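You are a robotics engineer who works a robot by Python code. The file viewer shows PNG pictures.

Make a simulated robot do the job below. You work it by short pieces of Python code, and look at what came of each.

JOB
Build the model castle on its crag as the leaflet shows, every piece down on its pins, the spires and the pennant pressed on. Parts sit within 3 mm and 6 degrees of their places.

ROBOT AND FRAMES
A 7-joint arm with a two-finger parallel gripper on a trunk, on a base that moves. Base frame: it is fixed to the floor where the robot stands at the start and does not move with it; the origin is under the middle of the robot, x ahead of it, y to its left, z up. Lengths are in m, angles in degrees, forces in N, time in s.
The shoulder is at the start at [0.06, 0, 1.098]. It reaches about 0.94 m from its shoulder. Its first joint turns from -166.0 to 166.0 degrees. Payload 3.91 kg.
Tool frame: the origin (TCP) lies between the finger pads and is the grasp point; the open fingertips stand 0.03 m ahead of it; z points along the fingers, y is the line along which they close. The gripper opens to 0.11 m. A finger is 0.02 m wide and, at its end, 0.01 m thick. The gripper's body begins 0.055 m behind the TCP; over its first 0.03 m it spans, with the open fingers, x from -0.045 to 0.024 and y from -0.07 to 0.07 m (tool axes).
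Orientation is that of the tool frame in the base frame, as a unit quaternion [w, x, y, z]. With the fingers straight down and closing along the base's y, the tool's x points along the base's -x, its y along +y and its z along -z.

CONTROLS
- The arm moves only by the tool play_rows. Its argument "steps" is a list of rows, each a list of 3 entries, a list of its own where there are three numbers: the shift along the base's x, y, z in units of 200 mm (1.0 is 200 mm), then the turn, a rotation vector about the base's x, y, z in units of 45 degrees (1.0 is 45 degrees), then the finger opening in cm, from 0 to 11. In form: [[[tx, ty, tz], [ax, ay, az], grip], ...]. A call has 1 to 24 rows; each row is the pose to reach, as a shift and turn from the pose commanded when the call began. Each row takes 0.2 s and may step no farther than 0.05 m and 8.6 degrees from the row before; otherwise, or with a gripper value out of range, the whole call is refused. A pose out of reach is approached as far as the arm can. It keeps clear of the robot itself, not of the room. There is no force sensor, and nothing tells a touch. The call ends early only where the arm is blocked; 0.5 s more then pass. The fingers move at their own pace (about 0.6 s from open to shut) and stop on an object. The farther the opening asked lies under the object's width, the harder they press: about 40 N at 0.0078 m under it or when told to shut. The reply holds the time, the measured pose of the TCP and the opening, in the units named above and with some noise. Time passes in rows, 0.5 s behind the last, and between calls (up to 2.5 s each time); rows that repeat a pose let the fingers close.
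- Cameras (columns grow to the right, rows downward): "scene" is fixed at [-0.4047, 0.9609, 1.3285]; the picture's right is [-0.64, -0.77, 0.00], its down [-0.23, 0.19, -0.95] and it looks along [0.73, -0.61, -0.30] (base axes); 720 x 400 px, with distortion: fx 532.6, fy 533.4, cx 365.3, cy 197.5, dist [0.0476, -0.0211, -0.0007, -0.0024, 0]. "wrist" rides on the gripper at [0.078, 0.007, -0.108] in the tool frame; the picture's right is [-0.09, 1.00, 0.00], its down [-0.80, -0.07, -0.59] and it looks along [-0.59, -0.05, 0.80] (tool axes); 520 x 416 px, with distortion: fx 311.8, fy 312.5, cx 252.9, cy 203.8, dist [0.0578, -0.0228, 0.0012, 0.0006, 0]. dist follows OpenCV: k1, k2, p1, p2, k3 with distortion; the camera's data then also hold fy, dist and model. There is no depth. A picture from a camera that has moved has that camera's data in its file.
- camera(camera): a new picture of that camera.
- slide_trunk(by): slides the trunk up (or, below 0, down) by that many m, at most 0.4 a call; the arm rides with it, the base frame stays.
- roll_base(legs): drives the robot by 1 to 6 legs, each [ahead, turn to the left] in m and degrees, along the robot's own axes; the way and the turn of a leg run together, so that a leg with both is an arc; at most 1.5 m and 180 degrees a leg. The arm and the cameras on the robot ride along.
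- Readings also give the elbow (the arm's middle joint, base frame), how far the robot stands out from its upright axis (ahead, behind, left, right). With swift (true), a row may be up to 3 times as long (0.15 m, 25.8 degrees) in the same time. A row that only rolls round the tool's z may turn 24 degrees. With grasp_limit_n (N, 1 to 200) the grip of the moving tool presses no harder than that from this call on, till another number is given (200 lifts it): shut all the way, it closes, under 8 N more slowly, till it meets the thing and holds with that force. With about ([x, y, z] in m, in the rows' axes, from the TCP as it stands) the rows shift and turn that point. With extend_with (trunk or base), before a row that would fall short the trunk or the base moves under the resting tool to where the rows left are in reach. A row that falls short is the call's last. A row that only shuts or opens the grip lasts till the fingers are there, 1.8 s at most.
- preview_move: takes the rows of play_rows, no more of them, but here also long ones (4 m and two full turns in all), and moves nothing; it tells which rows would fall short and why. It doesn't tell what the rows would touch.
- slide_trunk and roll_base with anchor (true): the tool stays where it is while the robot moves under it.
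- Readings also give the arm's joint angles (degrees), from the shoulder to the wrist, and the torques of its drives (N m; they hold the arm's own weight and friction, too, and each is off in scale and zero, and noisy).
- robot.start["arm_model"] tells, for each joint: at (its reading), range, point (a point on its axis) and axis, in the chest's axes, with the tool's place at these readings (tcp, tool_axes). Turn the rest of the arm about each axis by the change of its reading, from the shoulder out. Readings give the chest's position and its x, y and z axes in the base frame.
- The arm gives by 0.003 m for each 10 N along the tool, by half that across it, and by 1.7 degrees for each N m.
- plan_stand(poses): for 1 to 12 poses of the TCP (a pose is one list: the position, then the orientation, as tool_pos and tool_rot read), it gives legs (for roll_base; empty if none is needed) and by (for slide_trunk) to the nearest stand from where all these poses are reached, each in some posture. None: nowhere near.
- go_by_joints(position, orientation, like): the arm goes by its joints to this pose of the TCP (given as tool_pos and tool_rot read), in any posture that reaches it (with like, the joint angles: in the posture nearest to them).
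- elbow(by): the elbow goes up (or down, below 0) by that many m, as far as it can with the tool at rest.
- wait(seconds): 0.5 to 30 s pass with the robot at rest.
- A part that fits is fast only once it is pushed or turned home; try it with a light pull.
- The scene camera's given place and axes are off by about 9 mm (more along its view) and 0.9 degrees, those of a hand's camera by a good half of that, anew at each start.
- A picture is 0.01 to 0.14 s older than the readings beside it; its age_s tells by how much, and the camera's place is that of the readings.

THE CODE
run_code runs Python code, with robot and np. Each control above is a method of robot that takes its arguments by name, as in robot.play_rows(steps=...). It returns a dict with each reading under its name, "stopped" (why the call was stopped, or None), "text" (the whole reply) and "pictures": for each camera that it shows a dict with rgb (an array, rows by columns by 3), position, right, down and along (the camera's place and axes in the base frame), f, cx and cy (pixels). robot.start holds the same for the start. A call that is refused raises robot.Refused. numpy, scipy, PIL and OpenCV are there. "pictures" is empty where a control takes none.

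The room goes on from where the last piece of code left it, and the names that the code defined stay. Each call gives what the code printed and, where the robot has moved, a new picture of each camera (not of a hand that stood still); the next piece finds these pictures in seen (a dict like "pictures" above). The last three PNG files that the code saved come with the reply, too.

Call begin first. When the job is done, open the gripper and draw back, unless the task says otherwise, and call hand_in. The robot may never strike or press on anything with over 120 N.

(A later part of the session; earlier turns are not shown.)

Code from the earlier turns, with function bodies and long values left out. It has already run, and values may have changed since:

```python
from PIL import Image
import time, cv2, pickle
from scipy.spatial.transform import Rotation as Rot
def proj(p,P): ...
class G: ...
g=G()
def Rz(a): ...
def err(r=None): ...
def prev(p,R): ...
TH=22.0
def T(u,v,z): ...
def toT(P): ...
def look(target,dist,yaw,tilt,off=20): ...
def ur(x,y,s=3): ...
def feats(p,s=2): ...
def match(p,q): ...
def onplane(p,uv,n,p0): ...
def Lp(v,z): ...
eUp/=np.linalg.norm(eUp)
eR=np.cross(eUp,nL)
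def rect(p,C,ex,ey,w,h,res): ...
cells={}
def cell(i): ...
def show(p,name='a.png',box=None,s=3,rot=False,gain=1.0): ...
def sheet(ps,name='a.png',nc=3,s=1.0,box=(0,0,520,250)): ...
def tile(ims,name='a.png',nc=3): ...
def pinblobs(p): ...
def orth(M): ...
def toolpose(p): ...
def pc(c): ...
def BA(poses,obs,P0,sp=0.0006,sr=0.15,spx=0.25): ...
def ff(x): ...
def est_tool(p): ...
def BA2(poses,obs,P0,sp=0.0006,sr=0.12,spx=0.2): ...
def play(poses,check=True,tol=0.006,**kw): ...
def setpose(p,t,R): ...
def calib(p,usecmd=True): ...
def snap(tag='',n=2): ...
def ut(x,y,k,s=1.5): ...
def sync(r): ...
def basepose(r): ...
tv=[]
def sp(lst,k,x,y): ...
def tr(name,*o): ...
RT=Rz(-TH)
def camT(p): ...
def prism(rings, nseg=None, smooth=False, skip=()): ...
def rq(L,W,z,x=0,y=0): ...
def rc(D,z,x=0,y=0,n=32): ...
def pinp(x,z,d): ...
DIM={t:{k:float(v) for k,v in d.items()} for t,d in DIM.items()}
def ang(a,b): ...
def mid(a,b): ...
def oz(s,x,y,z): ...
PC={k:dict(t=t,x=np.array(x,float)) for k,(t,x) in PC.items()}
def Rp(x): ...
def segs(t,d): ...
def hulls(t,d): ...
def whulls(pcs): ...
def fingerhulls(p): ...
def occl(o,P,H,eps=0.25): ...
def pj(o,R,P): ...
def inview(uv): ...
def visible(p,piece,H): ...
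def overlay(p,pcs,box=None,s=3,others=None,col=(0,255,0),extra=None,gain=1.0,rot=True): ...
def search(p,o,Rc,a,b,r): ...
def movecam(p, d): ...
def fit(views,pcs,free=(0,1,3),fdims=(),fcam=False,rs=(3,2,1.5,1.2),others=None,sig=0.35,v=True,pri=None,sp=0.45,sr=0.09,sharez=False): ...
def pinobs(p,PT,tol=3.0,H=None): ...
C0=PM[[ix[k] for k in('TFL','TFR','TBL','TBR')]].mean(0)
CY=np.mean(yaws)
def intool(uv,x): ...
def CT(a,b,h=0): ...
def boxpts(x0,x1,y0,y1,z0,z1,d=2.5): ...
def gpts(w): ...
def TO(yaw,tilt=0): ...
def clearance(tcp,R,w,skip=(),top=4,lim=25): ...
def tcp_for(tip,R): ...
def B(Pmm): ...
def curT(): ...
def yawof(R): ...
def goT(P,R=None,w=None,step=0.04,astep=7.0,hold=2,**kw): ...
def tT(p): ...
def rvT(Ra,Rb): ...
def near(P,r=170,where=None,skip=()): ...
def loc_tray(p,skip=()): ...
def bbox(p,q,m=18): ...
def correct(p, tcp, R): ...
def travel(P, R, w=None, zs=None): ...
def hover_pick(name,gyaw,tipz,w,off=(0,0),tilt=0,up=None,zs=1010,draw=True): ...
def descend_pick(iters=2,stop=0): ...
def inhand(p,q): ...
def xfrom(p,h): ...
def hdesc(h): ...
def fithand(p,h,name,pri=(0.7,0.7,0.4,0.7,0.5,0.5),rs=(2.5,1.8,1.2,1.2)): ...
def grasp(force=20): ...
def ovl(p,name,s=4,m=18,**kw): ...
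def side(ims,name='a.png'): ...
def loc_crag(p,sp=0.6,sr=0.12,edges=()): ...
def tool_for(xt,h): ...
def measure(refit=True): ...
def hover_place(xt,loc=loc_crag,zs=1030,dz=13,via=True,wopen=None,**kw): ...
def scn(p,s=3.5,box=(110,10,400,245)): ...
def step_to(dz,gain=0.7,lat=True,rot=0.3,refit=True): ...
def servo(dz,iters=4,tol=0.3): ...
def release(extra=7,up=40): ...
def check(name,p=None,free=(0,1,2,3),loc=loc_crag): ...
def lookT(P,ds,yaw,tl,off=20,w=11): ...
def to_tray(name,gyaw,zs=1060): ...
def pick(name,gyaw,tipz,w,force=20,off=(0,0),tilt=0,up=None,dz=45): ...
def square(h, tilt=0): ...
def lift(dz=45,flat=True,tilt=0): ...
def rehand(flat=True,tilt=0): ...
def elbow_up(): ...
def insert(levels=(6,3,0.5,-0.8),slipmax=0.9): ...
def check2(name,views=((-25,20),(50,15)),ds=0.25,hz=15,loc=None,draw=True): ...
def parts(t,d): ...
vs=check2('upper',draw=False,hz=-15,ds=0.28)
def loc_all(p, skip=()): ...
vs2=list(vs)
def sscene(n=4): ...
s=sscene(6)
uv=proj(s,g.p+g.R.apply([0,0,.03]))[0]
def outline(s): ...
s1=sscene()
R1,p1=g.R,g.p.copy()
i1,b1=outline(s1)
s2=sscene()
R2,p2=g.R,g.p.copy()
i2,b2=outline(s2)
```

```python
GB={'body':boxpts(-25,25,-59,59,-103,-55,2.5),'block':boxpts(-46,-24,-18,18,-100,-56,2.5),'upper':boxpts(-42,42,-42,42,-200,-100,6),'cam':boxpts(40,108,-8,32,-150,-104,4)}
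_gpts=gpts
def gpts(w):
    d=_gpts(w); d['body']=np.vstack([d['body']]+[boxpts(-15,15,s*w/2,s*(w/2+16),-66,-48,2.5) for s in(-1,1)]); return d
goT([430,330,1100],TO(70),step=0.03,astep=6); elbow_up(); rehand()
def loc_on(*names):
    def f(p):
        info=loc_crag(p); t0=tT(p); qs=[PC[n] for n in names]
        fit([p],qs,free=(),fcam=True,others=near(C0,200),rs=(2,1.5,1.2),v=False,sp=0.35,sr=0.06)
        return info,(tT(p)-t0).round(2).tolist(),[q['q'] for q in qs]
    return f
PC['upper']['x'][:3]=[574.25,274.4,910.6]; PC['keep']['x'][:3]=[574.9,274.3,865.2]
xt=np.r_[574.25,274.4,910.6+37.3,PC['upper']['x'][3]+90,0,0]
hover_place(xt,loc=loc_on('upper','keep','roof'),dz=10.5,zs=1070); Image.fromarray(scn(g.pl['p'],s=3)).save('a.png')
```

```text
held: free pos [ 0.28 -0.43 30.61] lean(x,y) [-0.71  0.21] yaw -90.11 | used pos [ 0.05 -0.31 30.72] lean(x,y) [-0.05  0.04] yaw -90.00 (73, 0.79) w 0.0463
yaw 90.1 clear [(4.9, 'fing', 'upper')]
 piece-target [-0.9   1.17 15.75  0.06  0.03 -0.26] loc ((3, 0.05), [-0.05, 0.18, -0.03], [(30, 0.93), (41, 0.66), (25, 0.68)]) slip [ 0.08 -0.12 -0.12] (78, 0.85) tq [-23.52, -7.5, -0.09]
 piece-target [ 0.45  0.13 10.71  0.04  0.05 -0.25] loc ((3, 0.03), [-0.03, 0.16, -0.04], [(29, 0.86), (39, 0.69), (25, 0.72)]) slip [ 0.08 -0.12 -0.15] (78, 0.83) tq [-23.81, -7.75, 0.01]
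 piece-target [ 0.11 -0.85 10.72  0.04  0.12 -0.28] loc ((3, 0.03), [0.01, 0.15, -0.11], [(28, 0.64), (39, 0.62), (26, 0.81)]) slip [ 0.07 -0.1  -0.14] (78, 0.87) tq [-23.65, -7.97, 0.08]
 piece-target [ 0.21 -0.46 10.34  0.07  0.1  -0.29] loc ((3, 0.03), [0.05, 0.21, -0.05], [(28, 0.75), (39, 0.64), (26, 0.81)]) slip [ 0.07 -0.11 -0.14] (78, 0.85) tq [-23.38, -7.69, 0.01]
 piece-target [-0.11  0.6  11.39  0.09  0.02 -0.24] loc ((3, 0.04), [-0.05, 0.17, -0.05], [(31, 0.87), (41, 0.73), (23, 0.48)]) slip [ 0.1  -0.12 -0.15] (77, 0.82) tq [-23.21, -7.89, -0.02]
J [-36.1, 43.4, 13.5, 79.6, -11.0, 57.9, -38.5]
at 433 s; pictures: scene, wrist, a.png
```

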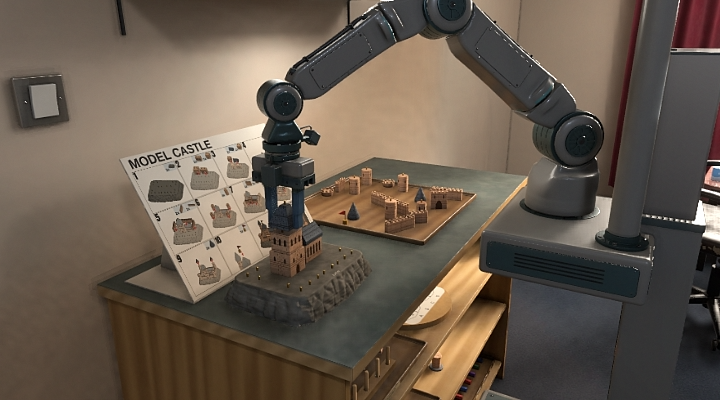

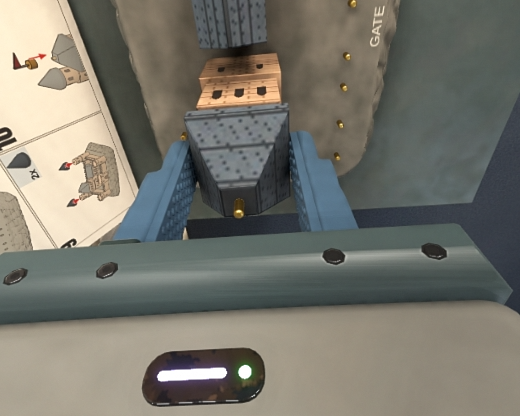

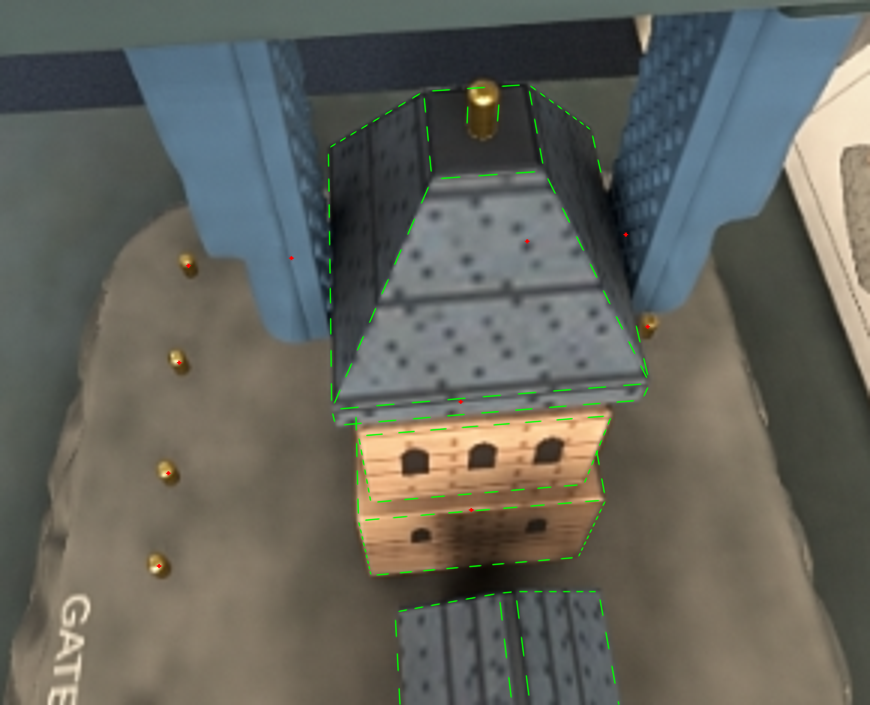

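```python
_measure=measure
def measure(refit=True):
    p,e=_measure(refit); g.pl.setdefault('offs',[]).append(e[:3]-curT()); return p,e
def step_to(dz,gain=None,lat=True,rot=0.3,refit=True):
    k=g.pl; e=k['e']; R=g.R; offs=np.array(k.get('offs',[e[:3]-curT()])[-5:]); w=0.75**np.arange(len(offs))[::-1]
    if len(k.get('offs',[]))<=5 and len(offs)>1: w[0]*=0.4
    P=np.array([0,0,dz])-w@offs/w.sum()
    ry=k.get('ytol',0.3)<5 and abs(e[3])>max(rot,0.3); rt=np.hypot(e[4],e[5])>max(rot,0.5)
    if ry or rt:
        rv=-np.array([e[4]*rt,e[5]*rt,e[3]*ry])*0.8; dR=Rot.from_rotvec(np.radians(rv)); arm=tT(k['p'])-PC[g.name]['x'][:3]
        d=dR.apply(arm)-arm; P=P+d; R=RT.inv()*dR*RT*g.R; k['offs']=[o-d for o in k.get('offs',[])]
    goT(P,R,step=0.002,hold=3); return measure(refit)
def servo(dz,iters=3,tol=0.6):
    for it in range(iters):
        p,e=step_to(dz)
        if it>0 and np.hypot(e[0],e[1])<tol and abs(e[3])<max(0.35,g.pl.get('ytol',0.3)): break
measure(); step_to(10)
insert(); release(up=50); g.zsafe=1070; vs=check2('pyr',draw=False,hz=-30,ds=0.30,views=((-25,12),(50,10))); side([ovl(p,'pyr',s=2.8,m=45) for p in vs])
```

```text
piece-target [-0.12  0.6  11.36  0.09  0.02 -0.25] loc ((3, 0.05), [-0.04, 0.17, -0.05], [(32, 0.84), (40, 0.72), (23, 0.48)]) slip [ 0.09 -0.11 -0.15] (76, 0.8) tq [-23.21, -7.89, -0.02]
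 piece-target [ 0.05  0.83  9.73  0.06  0.06 -0.23] loc ((3, 0.06), [-0.06, 0.21, -0.06], [(30, 0.87), (40, 0.75), (24, 0.62)]) slip [ 0.1  -0.12 -0.16] (78, 0.83) tq [-23.72, -7.81, 0.02]
 piece-target [ 0.11 -0.23  6.22  0.09  0.18 -0.27] loc ((3, 0.05), [-0.07, 0.15, -0.02], [(16, 0.88), (37, 0.62), (27, 0.7)]) slip [ 0.08 -0.12 -0.16] (77, 0.84) tq [-22.05, -6.53, 0.42]
 piece-target [-0.38 -0.44  2.57  0.07  0.08 -0.27] loc ((3, 0.06), [0.01, 0.24, 0.03], [(19, 0.95), (39, 0.67), (26, 0.77)]) slip [ 0.06 -0.11 -0.14] (78, 0.85) tq [-23.64, -7.69, 0.16]
 piece-target [-0.6  -0.78  0.68  0.04  0.07 -0.23] loc ((3, 0.05), [-0.28, 0.26, -0.04], [(18, 0.39), (40, 0.47), (28, 0.79)]) slip [ 0.06 -0.11 -0.15] (78, 0.85) tq [-22.85, -7.58, 0.21]
 piece-target [-0.49 -0.59  0.18  0.06  0.11 -0.18] loc ((3, 0.03), [-0.15, 0.23, -0.05], [(18, 0.44), (40, 0.53), (27, 0.7)]) slip [ 0.05 -0.11 -0.14] (79, 0.85) tq [-21.5, -6.89, 0.07]
pyr placed - target [-0.26 -1.06  0.75  0.71] sd [0.14 0.1  0.22 0.3 ] (166, 0.67) loc (6, 0.07)
at 448 s; pictures: scene, wrist, a.png
```

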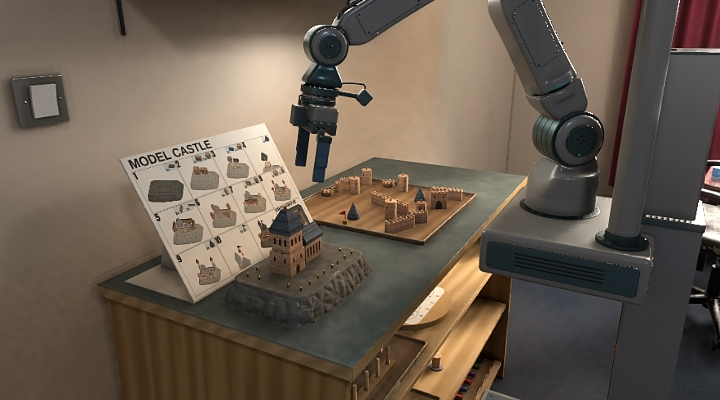

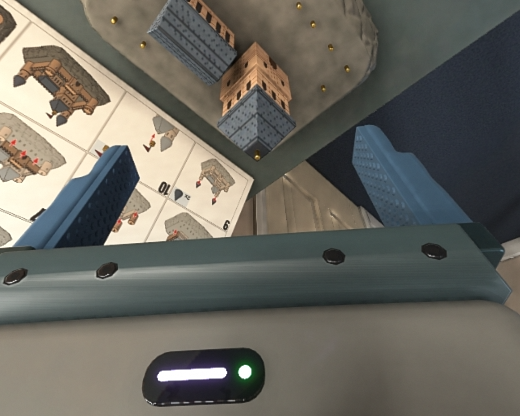

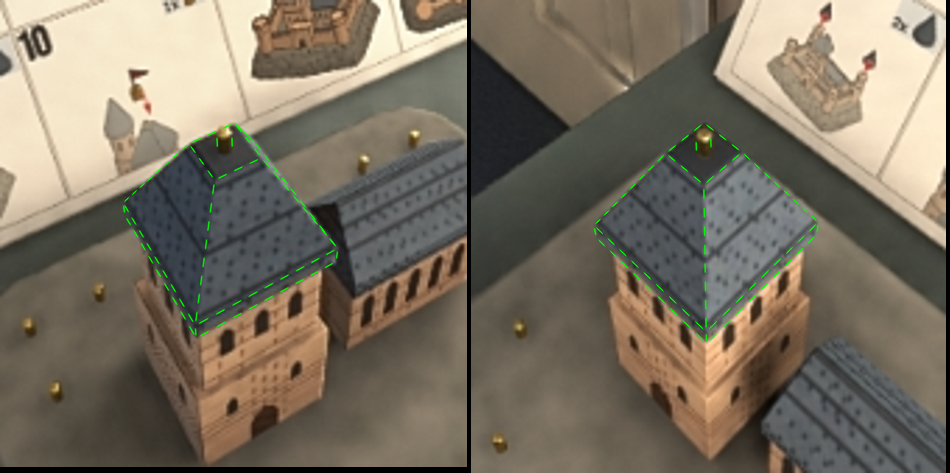

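```python
def plan(name,xt,gy_rel,tipz,off,tilt,w,wp=None):
    # gy_rel: gripper yaw relative to the piece
    out=[]
    for x,ww in ((PC[name]['x'],wp or w+8),(np.array(xt),w)):
        R=TO(x[3]+gy_rel,tilt); d=Rp(x)@np.array([off,0,0.]); tcp=tcp_for([x[0]+d[0],x[1]+d[1],x[2]+tipz],R)
        cl=min((clearance(tcp+[0,0,dz],R,ww,skip=[name],top=3) or [(99,)] for dz in (0,12,30)),key=lambda c:c[0][0])
        out.append((round((x[3]+gy_rel+180)%360-180,1),cl))
    print(name,off,tilt,'\n  pick',out[0],'\n  place',out[1])
XL=np.r_[CT(0,91.65),CY,0,0]; XR=np.r_[CT(0,-91.65),CY,0,0]; XB=np.r_[CT(61.8,0),90+CY,0,0]
plan('sideA',XL,0,17,-18,15,19)
plan('long',XB,0,17,-20,0,19)
plan('sideB',XR+[0,0,0,180,0,0],180,17,24,0,19)
```

```text
sideA -18 15 
  pick (np.float64(65.5), [(9.7, 'fing', 'shortA')]) 
  place (np.float64(0.1), [(7.5, 'body', 'pyr'), (9.9, 'fing', 'keep'), (11.7, 'fing', 'pyr')])
long -20 0 
  pick (np.float64(-23.2), [(19.0, 'fing', 'TA')]) 
  place (np.float64(90.1), [(8.1, 'fing', 'roof'), (8.7, 'body', 'pyr'), (10.5, 'fing', 'hall')])
sideB 24 0 
  pick (np.float64(10.0), [(99,)]) 
  place (np.float64(0.1), [(6.4, 'fing', 'roof'), (9.5, 'fing', 'hall')])
at 448 s; pictures: none, as the robot has not moved
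```

```python
def leave(zs=1080):
    if curT()[1]>-60:
        goT(np.r_[curT()[:2],max(zs,curT()[2])]); travel(np.array([560,-100,float(zs)]),TO(20))
    elbow_up()
def pick(name,gyaw,tipz,w,force=20,off=(0,0),tilt=0,up=None,dz=45,flat=True):
    leave(); hover_pick(name,gyaw,tipz,w,off=off,tilt=tilt,up=up,draw=False); g.tilt=tilt
    if PC[name]['q'][1]<0.5: raise RuntimeError('poor fit')
    descend_pick(iters=1); i0=ovl(g.pick['p'],name,s=3); p1=grasp(force); p2=lift(dz,flat,tilt); side([i0,ovl(p2,name,s=3)])
pick('sideA',PC['sideA']['x'][3],17,26,off=(-18,0),tilt=15)
```

```text
clear [(9.6, 'fing', 'shortA')]
tool seen-cmd [-1.36 -0.98  0.35] [-0.33 -0.01  0.1 ] piece shift [ 0.01  0.03  0.   -0.02  0.    0.  ] (148, 0.89) J [13.1, 26.5, 7.9, 137.4, 42.9, 15.6, -113.3]
 at grasp: off [0.21 0.43 1.21] [ 0.26 -0.17  0.11] (130, 0.86)
 at grasp: off [ 0.62  0.68 -1.31] [-0.34  0.03  0.11] (116, 0.82)
before pos [-12.76   0.33  49.52] lean(x,y) [-14.52  -0.11] yaw -179.89
width 0.0115
closed pos [-12.86  -0.17  49.33] lean(x,y) [-14.45  -0.19] yaw 179.91 (73, 0.81)
held: free pos [-12.8   -0.23  49.29] lean(x,y) [-14.56  -0.06] yaw 179.93 | used pos [-12.76  -0.29  49.48] lean(x,y) [-14.82  -0.02] yaw 179.98 (73, 0.79) w 0.0115
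at 463 s; pictures: scene, wrist, a.png
```

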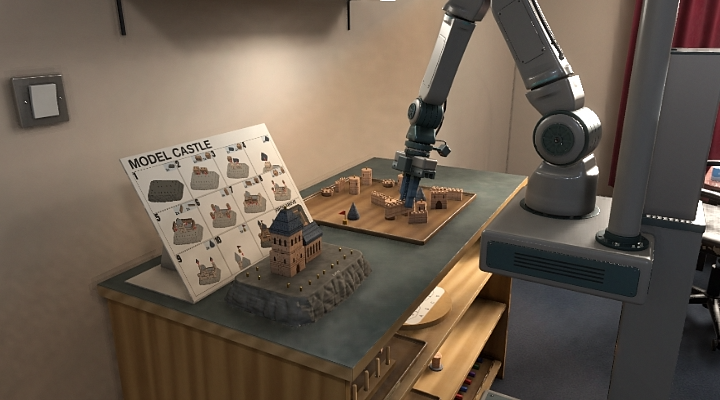

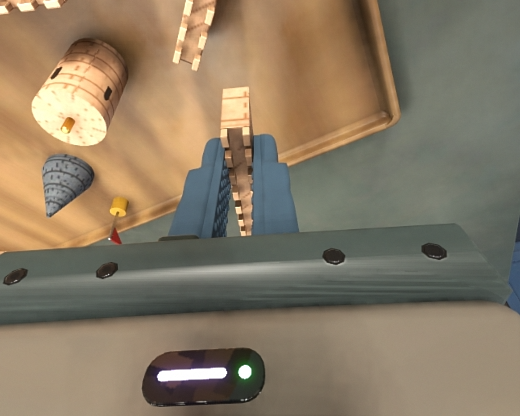

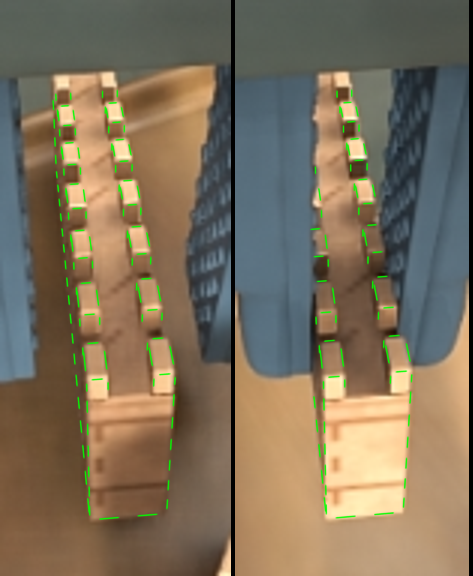

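```python
def square(h,tilt=0):
    zz=h[1].apply([0,0,1]); tl=np.degrees(np.arctan2(-zz[0],-zz[2]))
    Rg=(RT*TO(0,tl)).inv(); xx=(Rg.inv()*h[1]).apply([1,0,0]); y=np.degrees(np.arctan2(xx[1],xx[0])); return (h[0].copy(),Rg*Rz(np.round(y/90)*90))
rehand()
def hover_place(xt,loc=loc_crag,zs=1090,dz=10.5,**kw):
    xt=np.array(xt,float); g.pl=dict(xt=xt,loc=loc,**kw); P,R=tool_for(xt,g.h); w=g.last['width']*1e3
    PC[g.name]['x'][2]+=500; cl=clearance(P,R,w+7,skip=[g.name]); print('yaw',round(yawof(R),1),'clear',cl)
    if cl and cl[0][0]<kw.get('mincl',2.5): raise RuntimeError('tight')
    c=curT()
    if c[1]<0:
        travel(np.array([min(c[0],590),max(c[1],-120) if c[0]<650 else min(c[1],-100),zs]),g.R,zs=zs); elbow_up()
    travel(P+[0,0,55],R,zs=max(zs,P[2]+55)); p,e=measure()
    if np.hypot(e[0],e[1])>4: raise RuntimeError('far off')
    goT(curT()+[-e[0]*.5,-e[1]*.5,dz+5-e[2]],step=0.012,hold=3); g.pl['offs']=[]; measure(); servo(dz)
    print('J',g.last['joint angles'])
hover_place(XL); Image.fromarray(scn(g.pl['p'],s=3)).save('a.png')
```

```text
held: free pos [-12.86  -0.24  49.3 ] lean(x,y) [-14.47  -0.05] yaw 179.92 | used pos [-12.93  -0.3   49.51] lean(x,y) [-14.52  -0.01] yaw 179.98 (73, 0.79) w 0.0115
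yaw 0.1 clear [(5.9, 'body', 'pyr'), (10.4, 'fing', 'keep'), (12.2, 'body', 'upper'), (12.2, 'fing', 'pyr')]
 piece-target [-1.63  1.18 55.81  0.17 -0.48  0.01] loc (5, 0.29) slip [ 0.01 -0.07 -0.08] (78, 0.72) tq [-23.73, -7.56, -0.23]
 piece-target [-0.65 -0.36 15.77  0.22 -0.45 -0.06] loc (4, 0.3) slip [-0.   -0.02 -0.11] (77, 0.79) tq [-24.41, -7.18, -0.09]
 piece-target [ 0.44  0.72 10.6   0.23 -0.42  0.06] loc (4, 0.3) slip [-0.01 -0.01 -0.1 ] (77, 0.74) tq [-24.35, -7.57, -0.13]
 piece-target [ 0.23 -0.51 10.2   0.17 -0.45  0.01] loc (4, 0.38) slip [ 0.01 -0.05 -0.08] (78, 0.77) tq [-23.91, -7.44, -0.14]
J [-53.7, 47.7, 1.1, 84.7, -19.9, 40.7, 68.4]
at 473 s; pictures: scene, wrist, a.png
```

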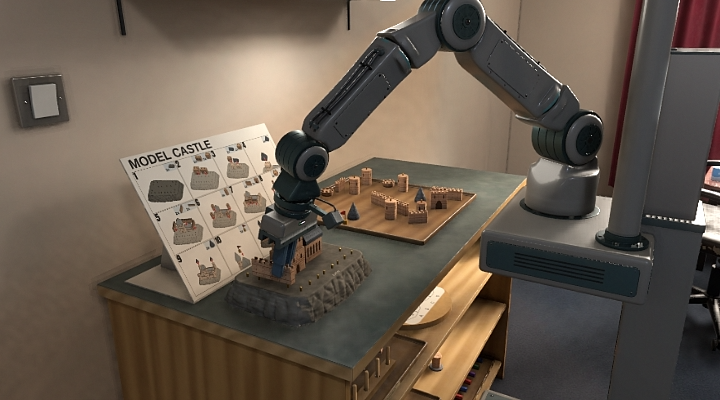

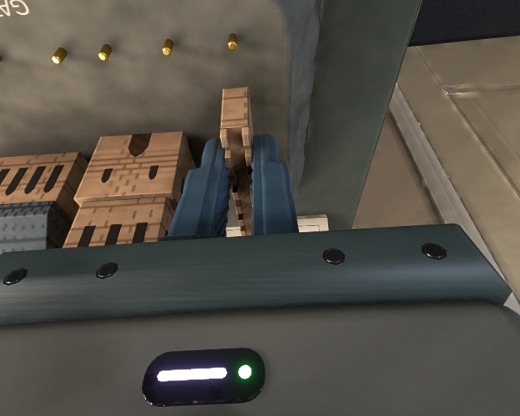

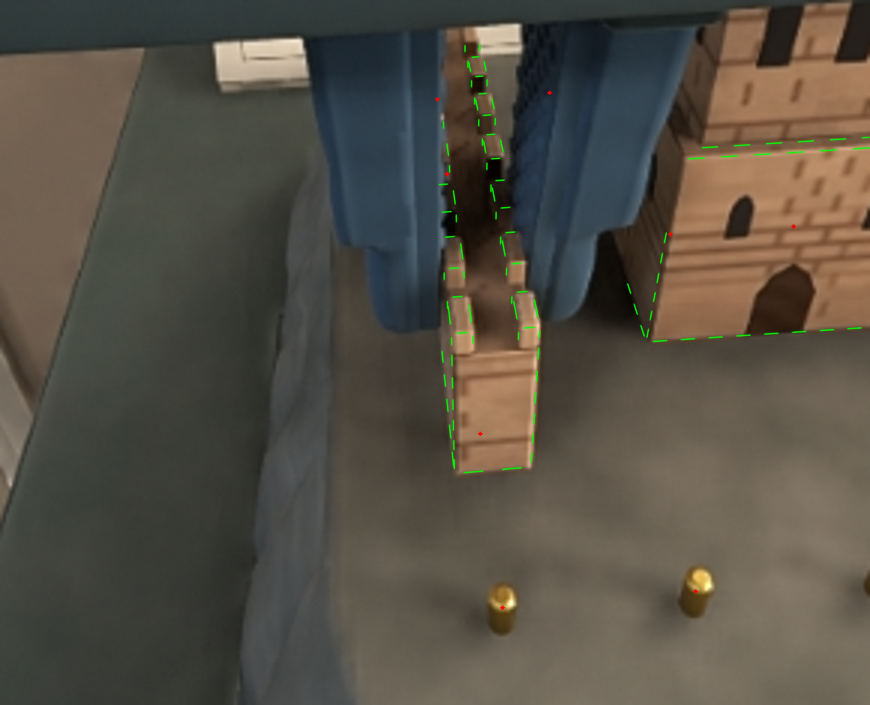

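```python
insert(); release(extra=6,up=100); vs=check2('sideA',views=((-60,15),(-10,5)),ds=0.29)
```

```text
piece-target [ 0.23  0.05  5.97  0.23 -0.47 -0.02] loc (4, 0.27) slip [ 0.01 -0.02 -0.1 ] (78, 0.78) tq [-24.66, -7.15, -0.12]
 piece-target [-0.07 -0.16  3.09  0.24 -0.4   0.  ] loc (4, 0.24) slip [ 0.02 -0.01 -0.1 ] (75, 0.8) tq [-23.8, -6.07, 0.24]
 piece-target [ 0.16 -0.19  0.91  0.17 -0.5   0.01] loc (4, 0.34) slip [-0.01 -0.02 -0.08] (76, 0.8) tq [-24.2, -7.59, -0.07]
 piece-target [ 0.44 -0.2   0.42  0.21 -0.42 -0.09] loc (4, 0.33) slip [-0.01 -0.01 -0.09] (76, 0.8) tq [-22.86, -5.95, 0.15]
sideA placed - target [ 0.02 -0.13  0.47  0.21] sd [0.12 0.1  0.23 0.13] (295, 0.87) loc (10, 0.14)
at 487 s; pictures: scene, wrist, a.png
```

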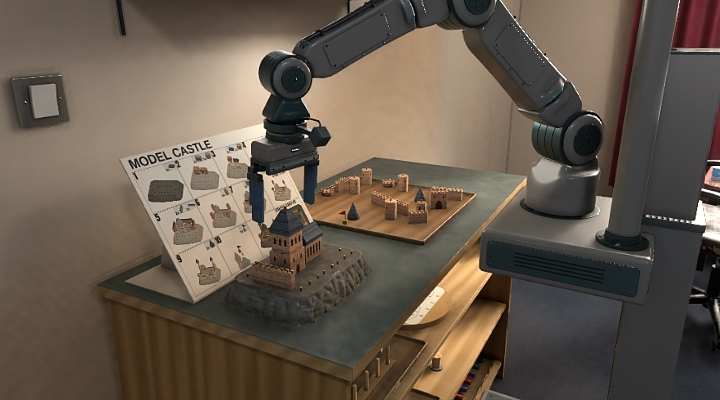

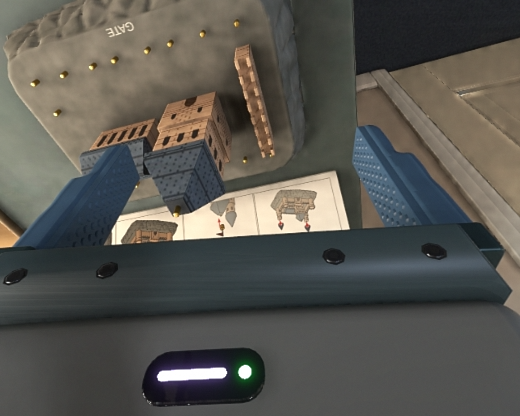

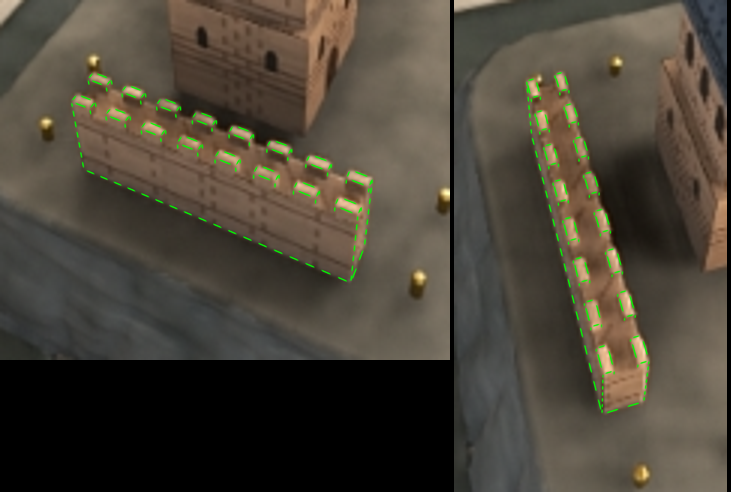

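```python
def lookT(P,ds,yaw,tl,off=20,w=11):
    p,R=look(B(P),ds,TH+yaw,tl,off); P=RT.apply(p)*1e3
    for dz in (0,25,50):
        cl=clearance(P+[0,0,dz],R,w*10,lim=12)
        if cl: raise RuntimeError('too near %s'%cl)
    travel(P,R,w,zs=max(P[2],curT()[2],g.zsafe if max(P[1],curT()[1])>0 else 0)); return snap('look')
g.zsafe=1080
x0=PC['pyr']['x'].copy(); fit(vs,[PC['pyr']],free=(0,1,2,3),others=near(C0,200)); print(PC['pyr']['x']-x0); PC['pyr']['x']=x0
DIM['keep']['H']=45.9; PC['upper']['x'][2]=911.1; DIM['upper']['H']=37.7
pick('long',PC['long']['x'][3],17,26,off=(-20,0),force=25)
```

```text
pyr [573.78 273.53 949.15   0.99   0.     0.  ] sd [0.19 0.2  0.27 0.31] n,inl (130, 0.72)
[-0.2091  0.1854  0.5055  0.1476  0.      0.    ]
clear [(19.4, 'fing', 'TA')]
tool seen-cmd [-0.47 -0.77  0.14] [-0.03  0.18  0.16] piece shift [-0.06 -0.03  0.   -0.05  0.    0.  ] (185, 0.77) J [5.5, 34.9, -7.5, 115.5, 8.6, 30.2, 3.8]
 at grasp: off [-0.06  0.37  1.1 ] [-0.05  0.15  0.21] (157, 0.76)
 at grasp: off [ 0.28  0.62 -0.74] [ 0.2  -0.27 -0.28] (145, 0.74)
before pos [-19.86  -0.81  46.31] lean(x,y) [-0.17  0.3 ] yaw 179.72
width 0.0113
closed pos [-19.74  -0.33  46.02] lean(x,y) [-0.11  0.02] yaw 179.67 (108, 0.81)
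held: free pos [-19.94  -0.32  45.93] lean(x,y) [ 0.18 -0.04] yaw 179.70 | used pos [-19.72  -0.49  46.2 ] lean(x,y) [-0.18 -0.02] yaw 179.90 (115, 0.75) w 0.0113
at 501 s; pictures: scene, wrist, a.png
```

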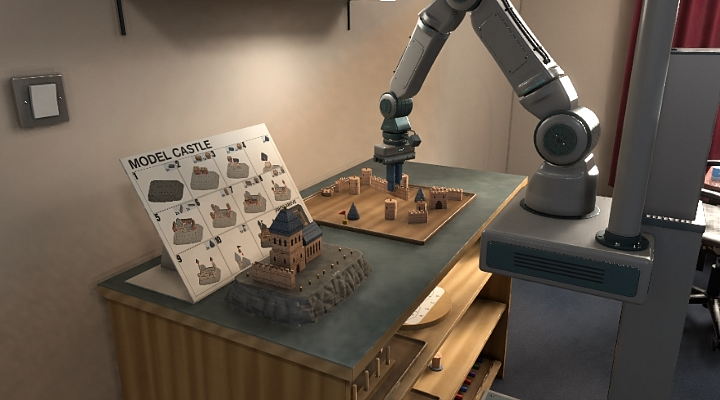

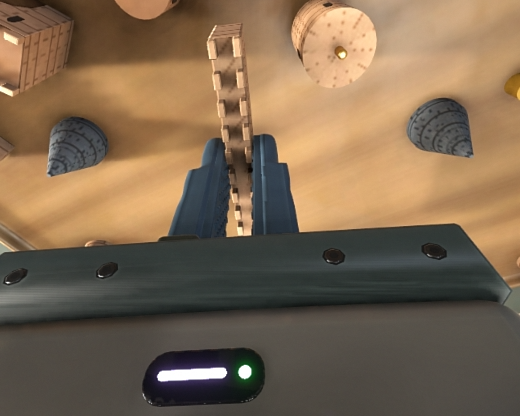

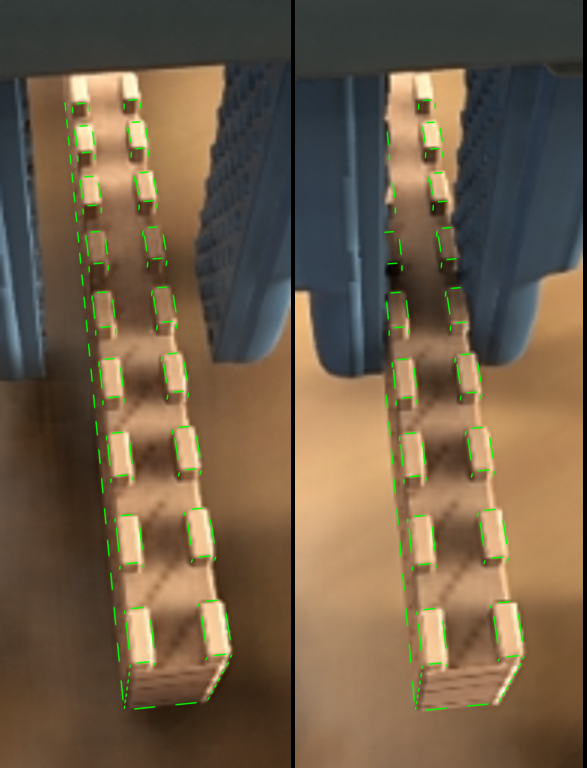

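```python
p=snap('held',n=4); g.h=fithand(p,g.h,'long',pri=(0.7,0.7,0.25,0.6,0.4,0.4)); print(hdesc(g.h))
hover_place(XB,ytol=0.2); Image.fromarray(scn(g.pl['p'],s=3)).save('a.png')
```

```text
pos [-19.7   -0.38  46.06] lean(x,y) [-0.15 -0.02] yaw 179.78
yaw 89.9 clear [(8.0, 'body', 'pyr'), (8.0, 'fing', 'roof'), (10.4, 'fing', 'hall'), (14.4, 'block', 'pyr')]
 piece-target [-1.79  0.08 55.13 -0.08 -0.18 -0.3 ] loc (5, 0.08) slip [ 0.02  0.15 -0.04] (116, 0.8) tq [-23.92, -8.05, 0.09]
 piece-target [ 0.11 -0.33 15.7  -0.13 -0.12 -0.3 ] loc (5, 0.1) slip [-0.01  0.15  0.01] (115, 0.82) tq [-24.32, -7.18, 0.12]
 piece-target [ 0.33  0.19 10.37 -0.13 -0.19 -0.29] loc (5, 0.06) slip [ 0.02  0.12 -0.02] (115, 0.8) tq [-24.77, -7.33, 0.0]
 piece-target [ 0.36  0.24 10.55 -0.12 -0.17 -0.29] loc (5, 0.08) slip [ 0.04  0.13 -0.04] (116, 0.8) tq [-24.2, -7.23, -0.01]
J [-26.3, 50.2, 18.0, 80.5, -17.8, 51.6, -40.7]
at 512 s; pictures: scene, wrist, a.png
```

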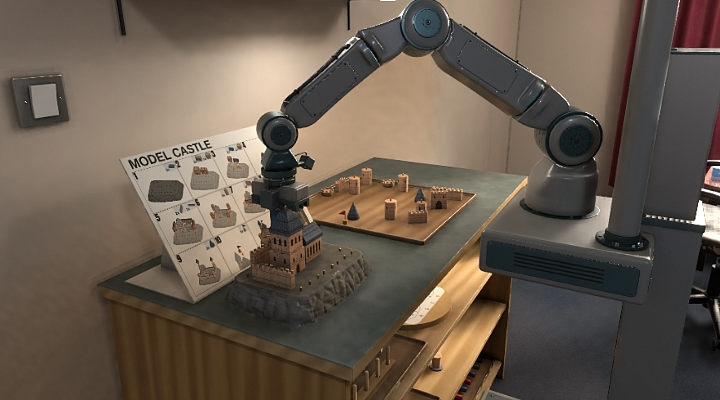

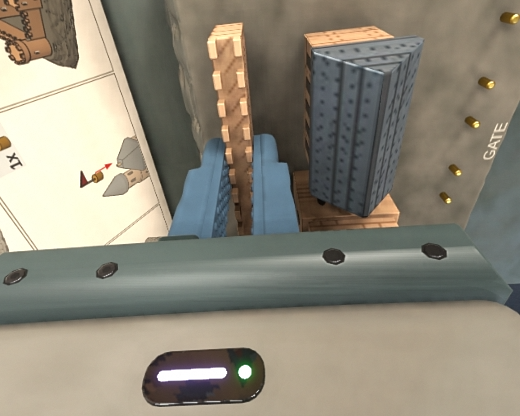

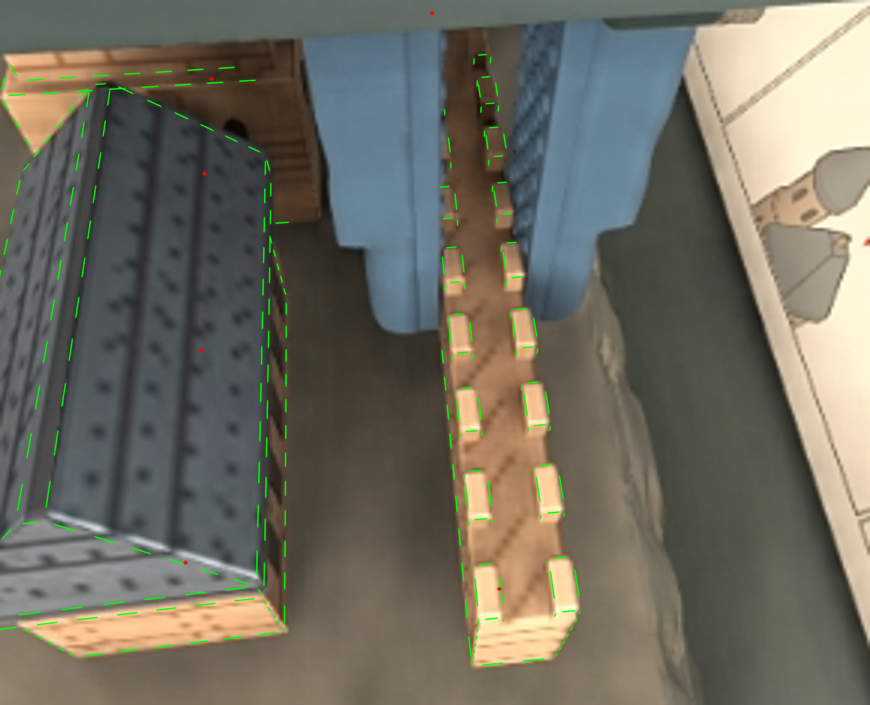

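```python
insert(); release(extra=6,up=110); vs=check2('long',views=((110,0),(60,-15)),ds=0.30)
```

```text
piece-target [ 0.13  0.54  6.2  -0.09 -0.14 -0.28] loc (4, 0.1) slip [ 0.01  0.14 -0.01] (115, 0.82) tq [-24.63, -7.1, -0.02]
 piece-target [ 0.02  0.74  3.4  -0.11 -0.15 -0.32] loc (4, 0.11) slip [ 0.    0.15 -0.  ] (116, 0.81) tq [-24.52, -7.29, -0.11]
 piece-target [ 0.15  0.64  0.51  0.   -0.22 -0.4 ] loc (4, 0.1) slip [ 0.01  0.18 -0.02] (115, 0.78) tq [-24.22, -6.25, 0.01]
 piece-target [ 0.22  0.02 -0.43 -0.05 -0.    0.11] loc (4, 0.06) slip [ 0.    0.14 -0.01] (115, 0.79) tq [-23.47, -6.87, 0.07]
long placed - target [ 0.09 -0.75 -0.13  0.01] sd [0.05 0.09 0.33 0.07] (414, 0.8) loc (5, 0.07)
at 527 s; pictures: scene, wrist, a.png
```

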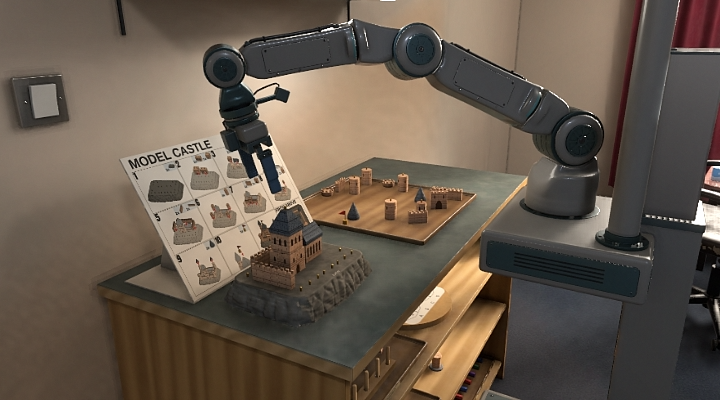

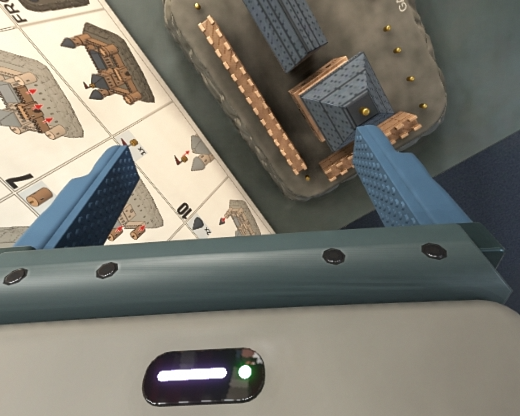

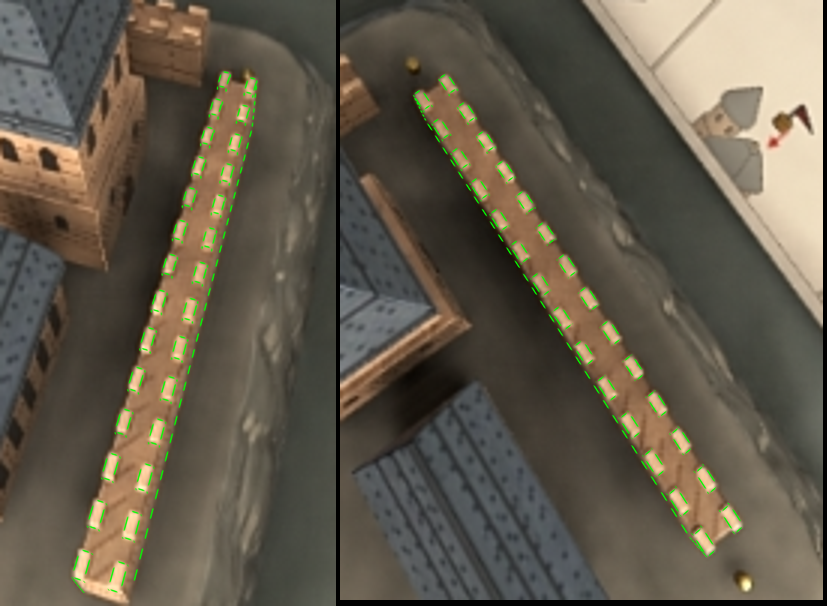

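```python
pick('sideB',PC['sideB']['x'][3]+180,17,26,off=(24,0),force=20)
hover_place(XR+[0,0,0,180,0,0]); Image.fromarray(scn(g.pl['p'],s=2.6)).save('b.png')
```

```text
clear []
tool seen-cmd [-0.52 -0.21 -0.13] [-0.04 -0.07  0.04] piece shift [ 0.05  0.    0.   -0.01  0.    0.  ] (130, 0.85) J [31.1, 32.1, -9.2, 122.0, 10.8, 26.5, -58.9]
 at grasp: off [-0.01 -0.02  0.17] [-0.09 -0.07 -0.03] (107, 0.85)
 at grasp: off [ 0.39  0.14 -0.18] [-0.06 -0.01 -0.01] (101, 0.82)
before pos [-23.59  -0.01  46.82] lean(x,y) [-0.   -0.07] yaw -0.01
width 0.0116
closed pos [-23.58  -0.29  46.75] lean(x,y) [-0.06 -0.04] yaw -0.28 (66, 0.79)
held: free pos [-23.59  -0.37  46.78] lean(x,y) [-0.07  0.07] yaw -0.19 | used pos [-23.61  -0.41  46.8 ] lean(x,y) [-0.02  0.  ] yaw -0.04 (67, 0.79) w 0.0116
yaw 0.1 clear [(6.0, 'fing', 'roof'), (9.1, 'fing', 'hall')]
 piece-target [ 0.16 -1.54 54.86  0.15 -0.06  0.02] loc (8, 0.26) slip [-0.03  0.1  -0.05] (66, 0.79) tq [-19.21, -6.68, -0.1]
 piece-target [-1.01  1.5  15.88  0.1  -0.19  0.01] loc (6, 0.07) slip [-0.08 -0.01 -0.01] (66, 0.65) tq [-20.31, -6.08, 0.02]
 piece-target [ 0.81 -0.81 10.59  0.15 -0.03 -0.  ] loc (6, 0.22) slip [-0.07  0.04 -0.02] (64, 0.69) tq [-19.85, -6.11, 0.01]
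 piece-target [ 0.36  0.37 10.3   0.11 -0.18 -0.06] loc (6, 0.09) slip [-0.06  0.02 -0.01] (65, 0.66) tq [-19.84, -6.04, -0.01]
J [-27.4, 36.7, 12.2, 106.5, -12.2, 38.1, 46.5]
at 552 s; pictures: scene, wrist, a.png, b.png
```

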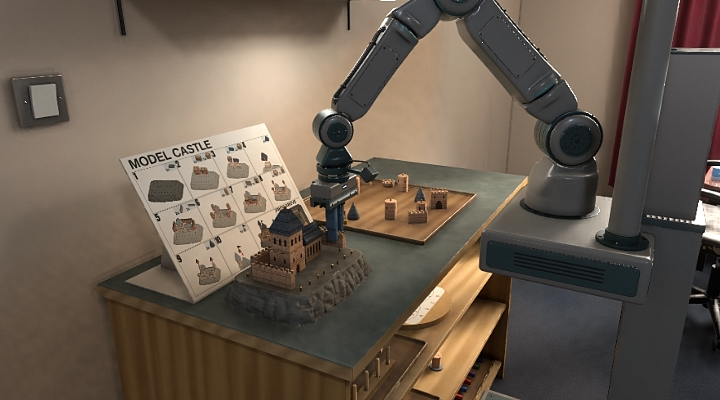

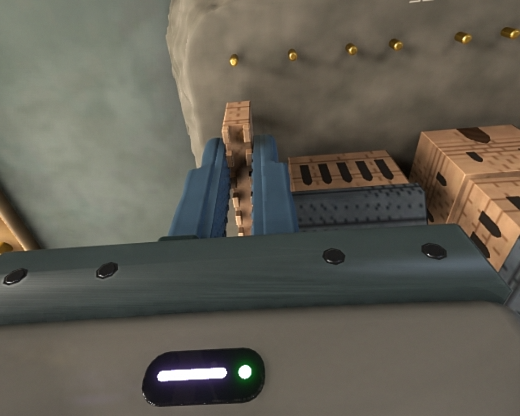

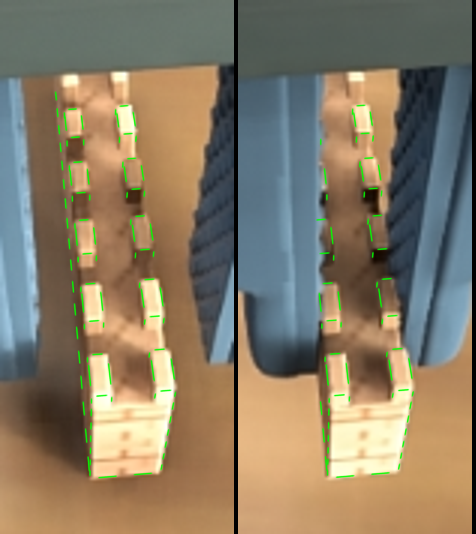

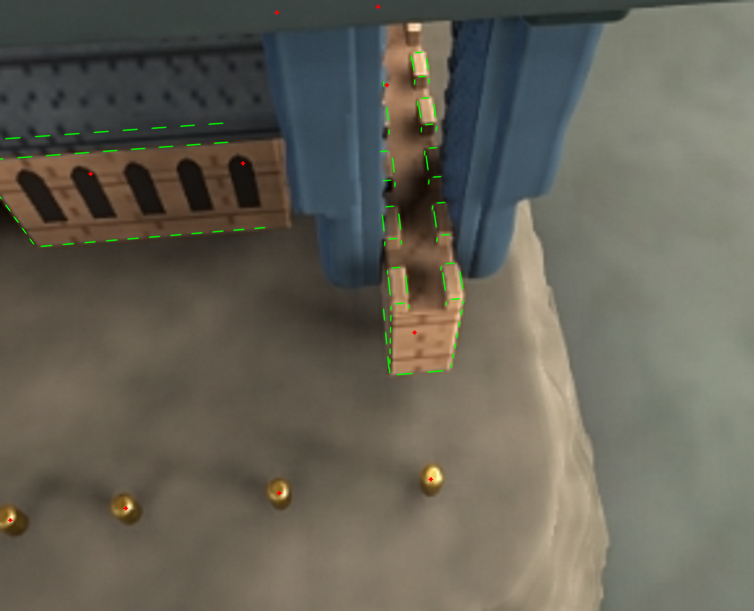

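```python
insert(); release(extra=6,up=80)
def survey(views=((0,10),(-50,5),(50,10),(95,5),(0,-15)),ds=0.33,hz=35,names=None,fd=()):
    goT(np.r_[curT()[:2],max(curT()[2],g.zsafe)]); vs=[]
    for yw,tl in views:
        try: p=lookT(CT(0,0,hz),ds,yw,tl)
        except RuntimeError as ex: print(yw,tl,ex); continue
        vs.append(p); loc_crag(p)
    names=names or [k for k,q in PC.items() if q['where']=='castle']
    fit(vs,[PC[n] for n in names],free=(0,1,2,3),fdims=fd,pri=(2,2,2,2,1,1),others=near(C0,200),v=False,fcam=True,sp=0.2,sr=0.04)
    report(names); return vs
def report(names):
    for n in names:
        q=PC[n]; I=IDEAL[n]; e=q['x'][:3]-CT(*I[:3]); dy=(q['x'][3]-CY-I[3]+45)%90-45 if I[3] is not None else 0
        print('%-7s off %s yaw %.1f'%(n,e.round(2),dy),q['q'])
IDEAL={'keep':(10.08,33.85,0,0),'hall':(12.06,-36.9,0,0),'roof':(12.06,-36.9,40,0),'upper':(10.08,33.85,46,0),'pyr':(10.08,33.85,84,0),'sideA':(0,91.65,0,0),'sideB':(0,-91.65,0,0),'long':(61.8,0,0,0)}
sv=survey(fd=[('keep','H'),('upper','H'),('hall','H'),('pyr','H')]); print([round(DIM[t]['H'],2) for t in('keep','upper','hall','pyr')])
Image.fromarray(overlay(sv[0],near(C0,200),box=(90,0,430,245),s=3.5)).save('a.png')
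```

```text
piece-target [-0.28  0.34  6.46  0.16  0.09 -0.01] loc (6, 0.45) slip [-0.07  0.05 -0.03] (66, 0.65) tq [-20.08, -6.06, 0.04]
 piece-target [ 0.2  -0.15  2.65  0.08 -0.13  0.02] loc (5, 0.1) slip [-0.04  0.02 -0.02] (66, 0.68) tq [-20.5, -6.23, -0.02]
 piece-target [-0.23 -0.18  0.47  0.09 -0.14 -0.01] loc (5, 0.09) slip [-0.06  0.02 -0.02] (66, 0.64) tq [-19.58, -6.2, 0.01]
 piece-target [-0.14 -0.16 -0.61  0.07 -0.17 -0.06] loc (5, 0.1) slip [-0.05  0.02 -0.02] (66, 0.65) tq [-19.84, -6.06, -0.04]
keep    off [-0.35 -0.6  -0.35] yaw -0.2 (268, 0.84)
hall    off [-0.61 -0.26  0.25] yaw 0.3 (111, 0.89)
upper   off [-1.15 -0.84 -0.37] yaw 0.2 (101, 0.89)
pyr     off [-1.28 -1.23 -0.26] yaw 0.5 (438, 0.71)
roof    off [-0.75 -0.47 -0.17] yaw 0.4 (468, 0.76)
long    off [-0.   -0.69  0.32] yaw 0.0 (957, 0.8)
sideA   off [ 0.26 -0.3  -0.12] yaw 0.3 (500, 0.87)
sideB   off [-0.29 -0.13  0.07] yaw 0.2 (522, 0.87)
[np.float64(45.82), np.float64(37.7), np.float64(39.59), np.float64(40.64)]
at 574 s; pictures: scene, wrist, a.png
```

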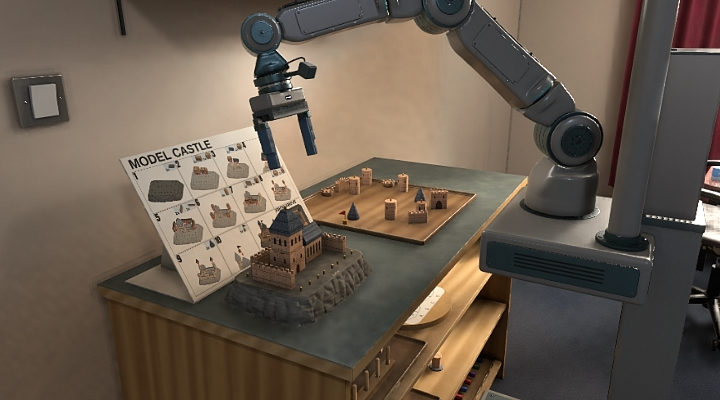

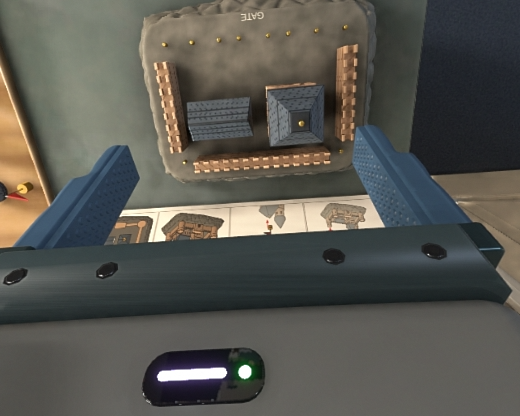

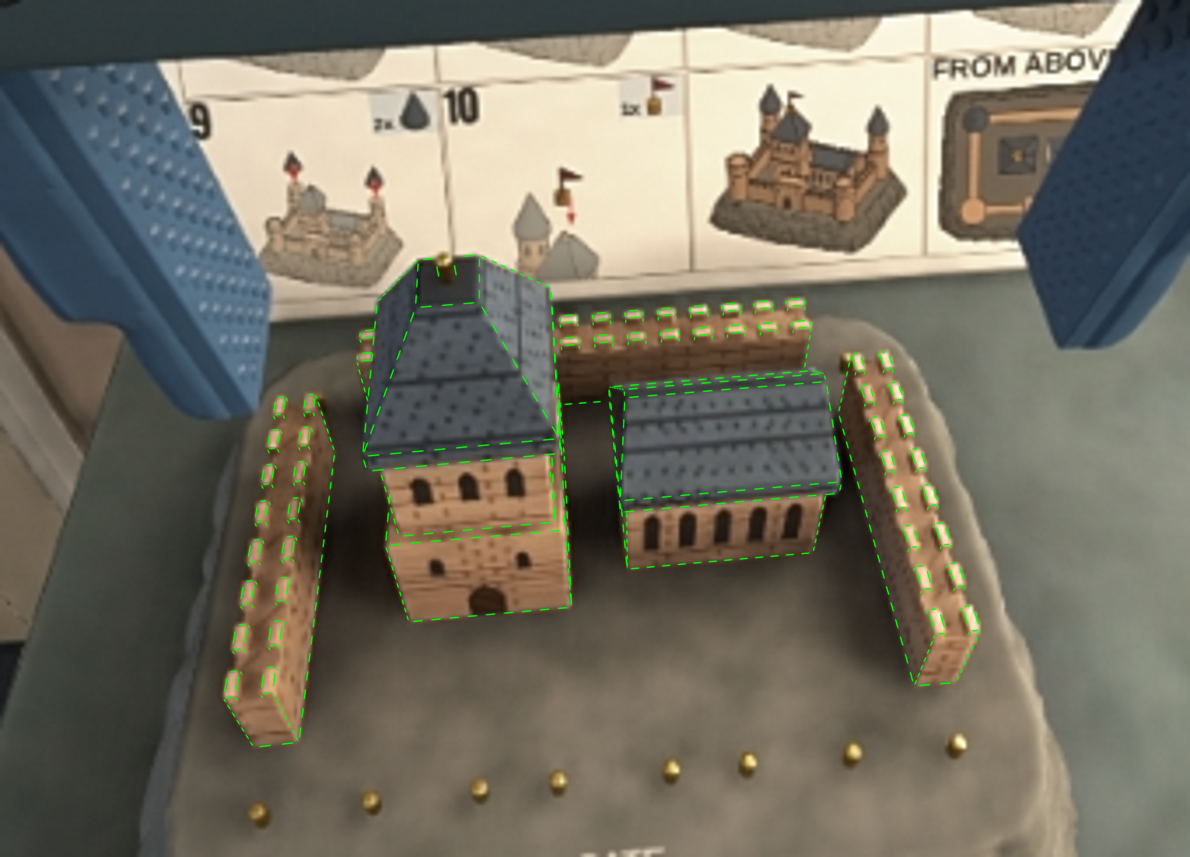

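```python
def unwrap(name,views,zs,rad=None,az=np.arange(0,360,1.0)):
    q=PC[name]; r=(rad or DIM[q['t']]['D']/2); A,Zs=np.meshgrid(np.radians(az),zs); N=np.stack([np.cos(A),np.sin(A),0*A],-1).reshape(-1,3)
    P=q['x'][:3]+N*r+np.c_[np.zeros((A.size,2)),Zs.ravel()]; acc=np.zeros((A.size,3)); ws=np.zeros(A.size)
    for p in views:
        o,Rc=camT(p); v=o-P; d=np.linalg.norm(v,axis=1); c=(N*v).sum(1)/d
        if rad: c=np.clip(v[:,2]/d,0,1)
        cc=(P-o)@Rc; uv=pc(cc); ok=(c>0.2)&inview(uv)&(cc[:,2]>30)&(abs(cc[:,0])<cc[:,2])&(abs(cc[:,1])<cc[:,2])
        if not ok.any(): continue
        ok[ok]&=~occl(o,P[ok],whulls([x for x in PC0.values() if np.linalg.norm(x['x'][:2]-q['x'][:2])>5])+fingerhulls(p))
        col=cv2.remap(p['rgb'],uv[:,0].reshape(A.shape).astype(np.float32),uv[:,1].reshape(A.shape).astype(np.float32),cv2.INTER_CUBIC).reshape(-1,3)
        w=ok*(c/d*200)**6; acc+=col*w[:,None]; ws+=w
    return (acc/(ws[:,None]+1e-12)).reshape(*A.shape,3).astype(np.uint8)
import copy
PC0={k:copy.deepcopy(q) for k,q in PC.items() if q['where']=='tray'}
allv=[p for p in g.log if 't' in p and p['tag'] in('tray','look','keep','hall','roof','upper','pyr','sideA','sideB','long') and tT(p)[1]<0 and p['id']>=tv[0]['id']]
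ims=[]
for n in('TA','TB','TC','TD','tur1','tur2'):
    H=DIM[PC[n]['t']]['H']; im=unwrap(n,allv,np.arange(H,0,-0.5)); im=cv2.resize(im,None,fx=2,fy=1.3); cv2.putText(im,n,(2,14),0,0.5,(0,255,0)); ims.append(np.pad(im,((0,3),(0,0),(0,0))))
for n in('cr1','cr2'):
    im=unwrap(n,allv,np.arange(22,8,-0.25),rad=17); im=cv2.resize(im,None,fx=2,fy=1); cv2.putText(im,n,(2,14),0,0.5,(0,255,0)); ims.append(np.pad(im,((0,3),(0,0),(0,0))))
im=np.vstack(ims)
for a_ in range(0,360,45): cv2.line(im,(a_*2,0),(a_*2,6),(0,255,0))
Image.fromarray(im).save('a.png')
for c_ in cells.values(): calib(c_)
side([rect(cells[7],Lp(0.035,0.938)+eR*0.017+eUp*0.036,eR,eUp,0.044,0.022,0.00006),rect(cells[10],Lp(0.135,0.863)+eR*0.012-eUp*0.008,eR,eUp,0.03,0.03,0.00006)],'b.png')
```

```text
at 574 s; pictures: a.png, b.png
```

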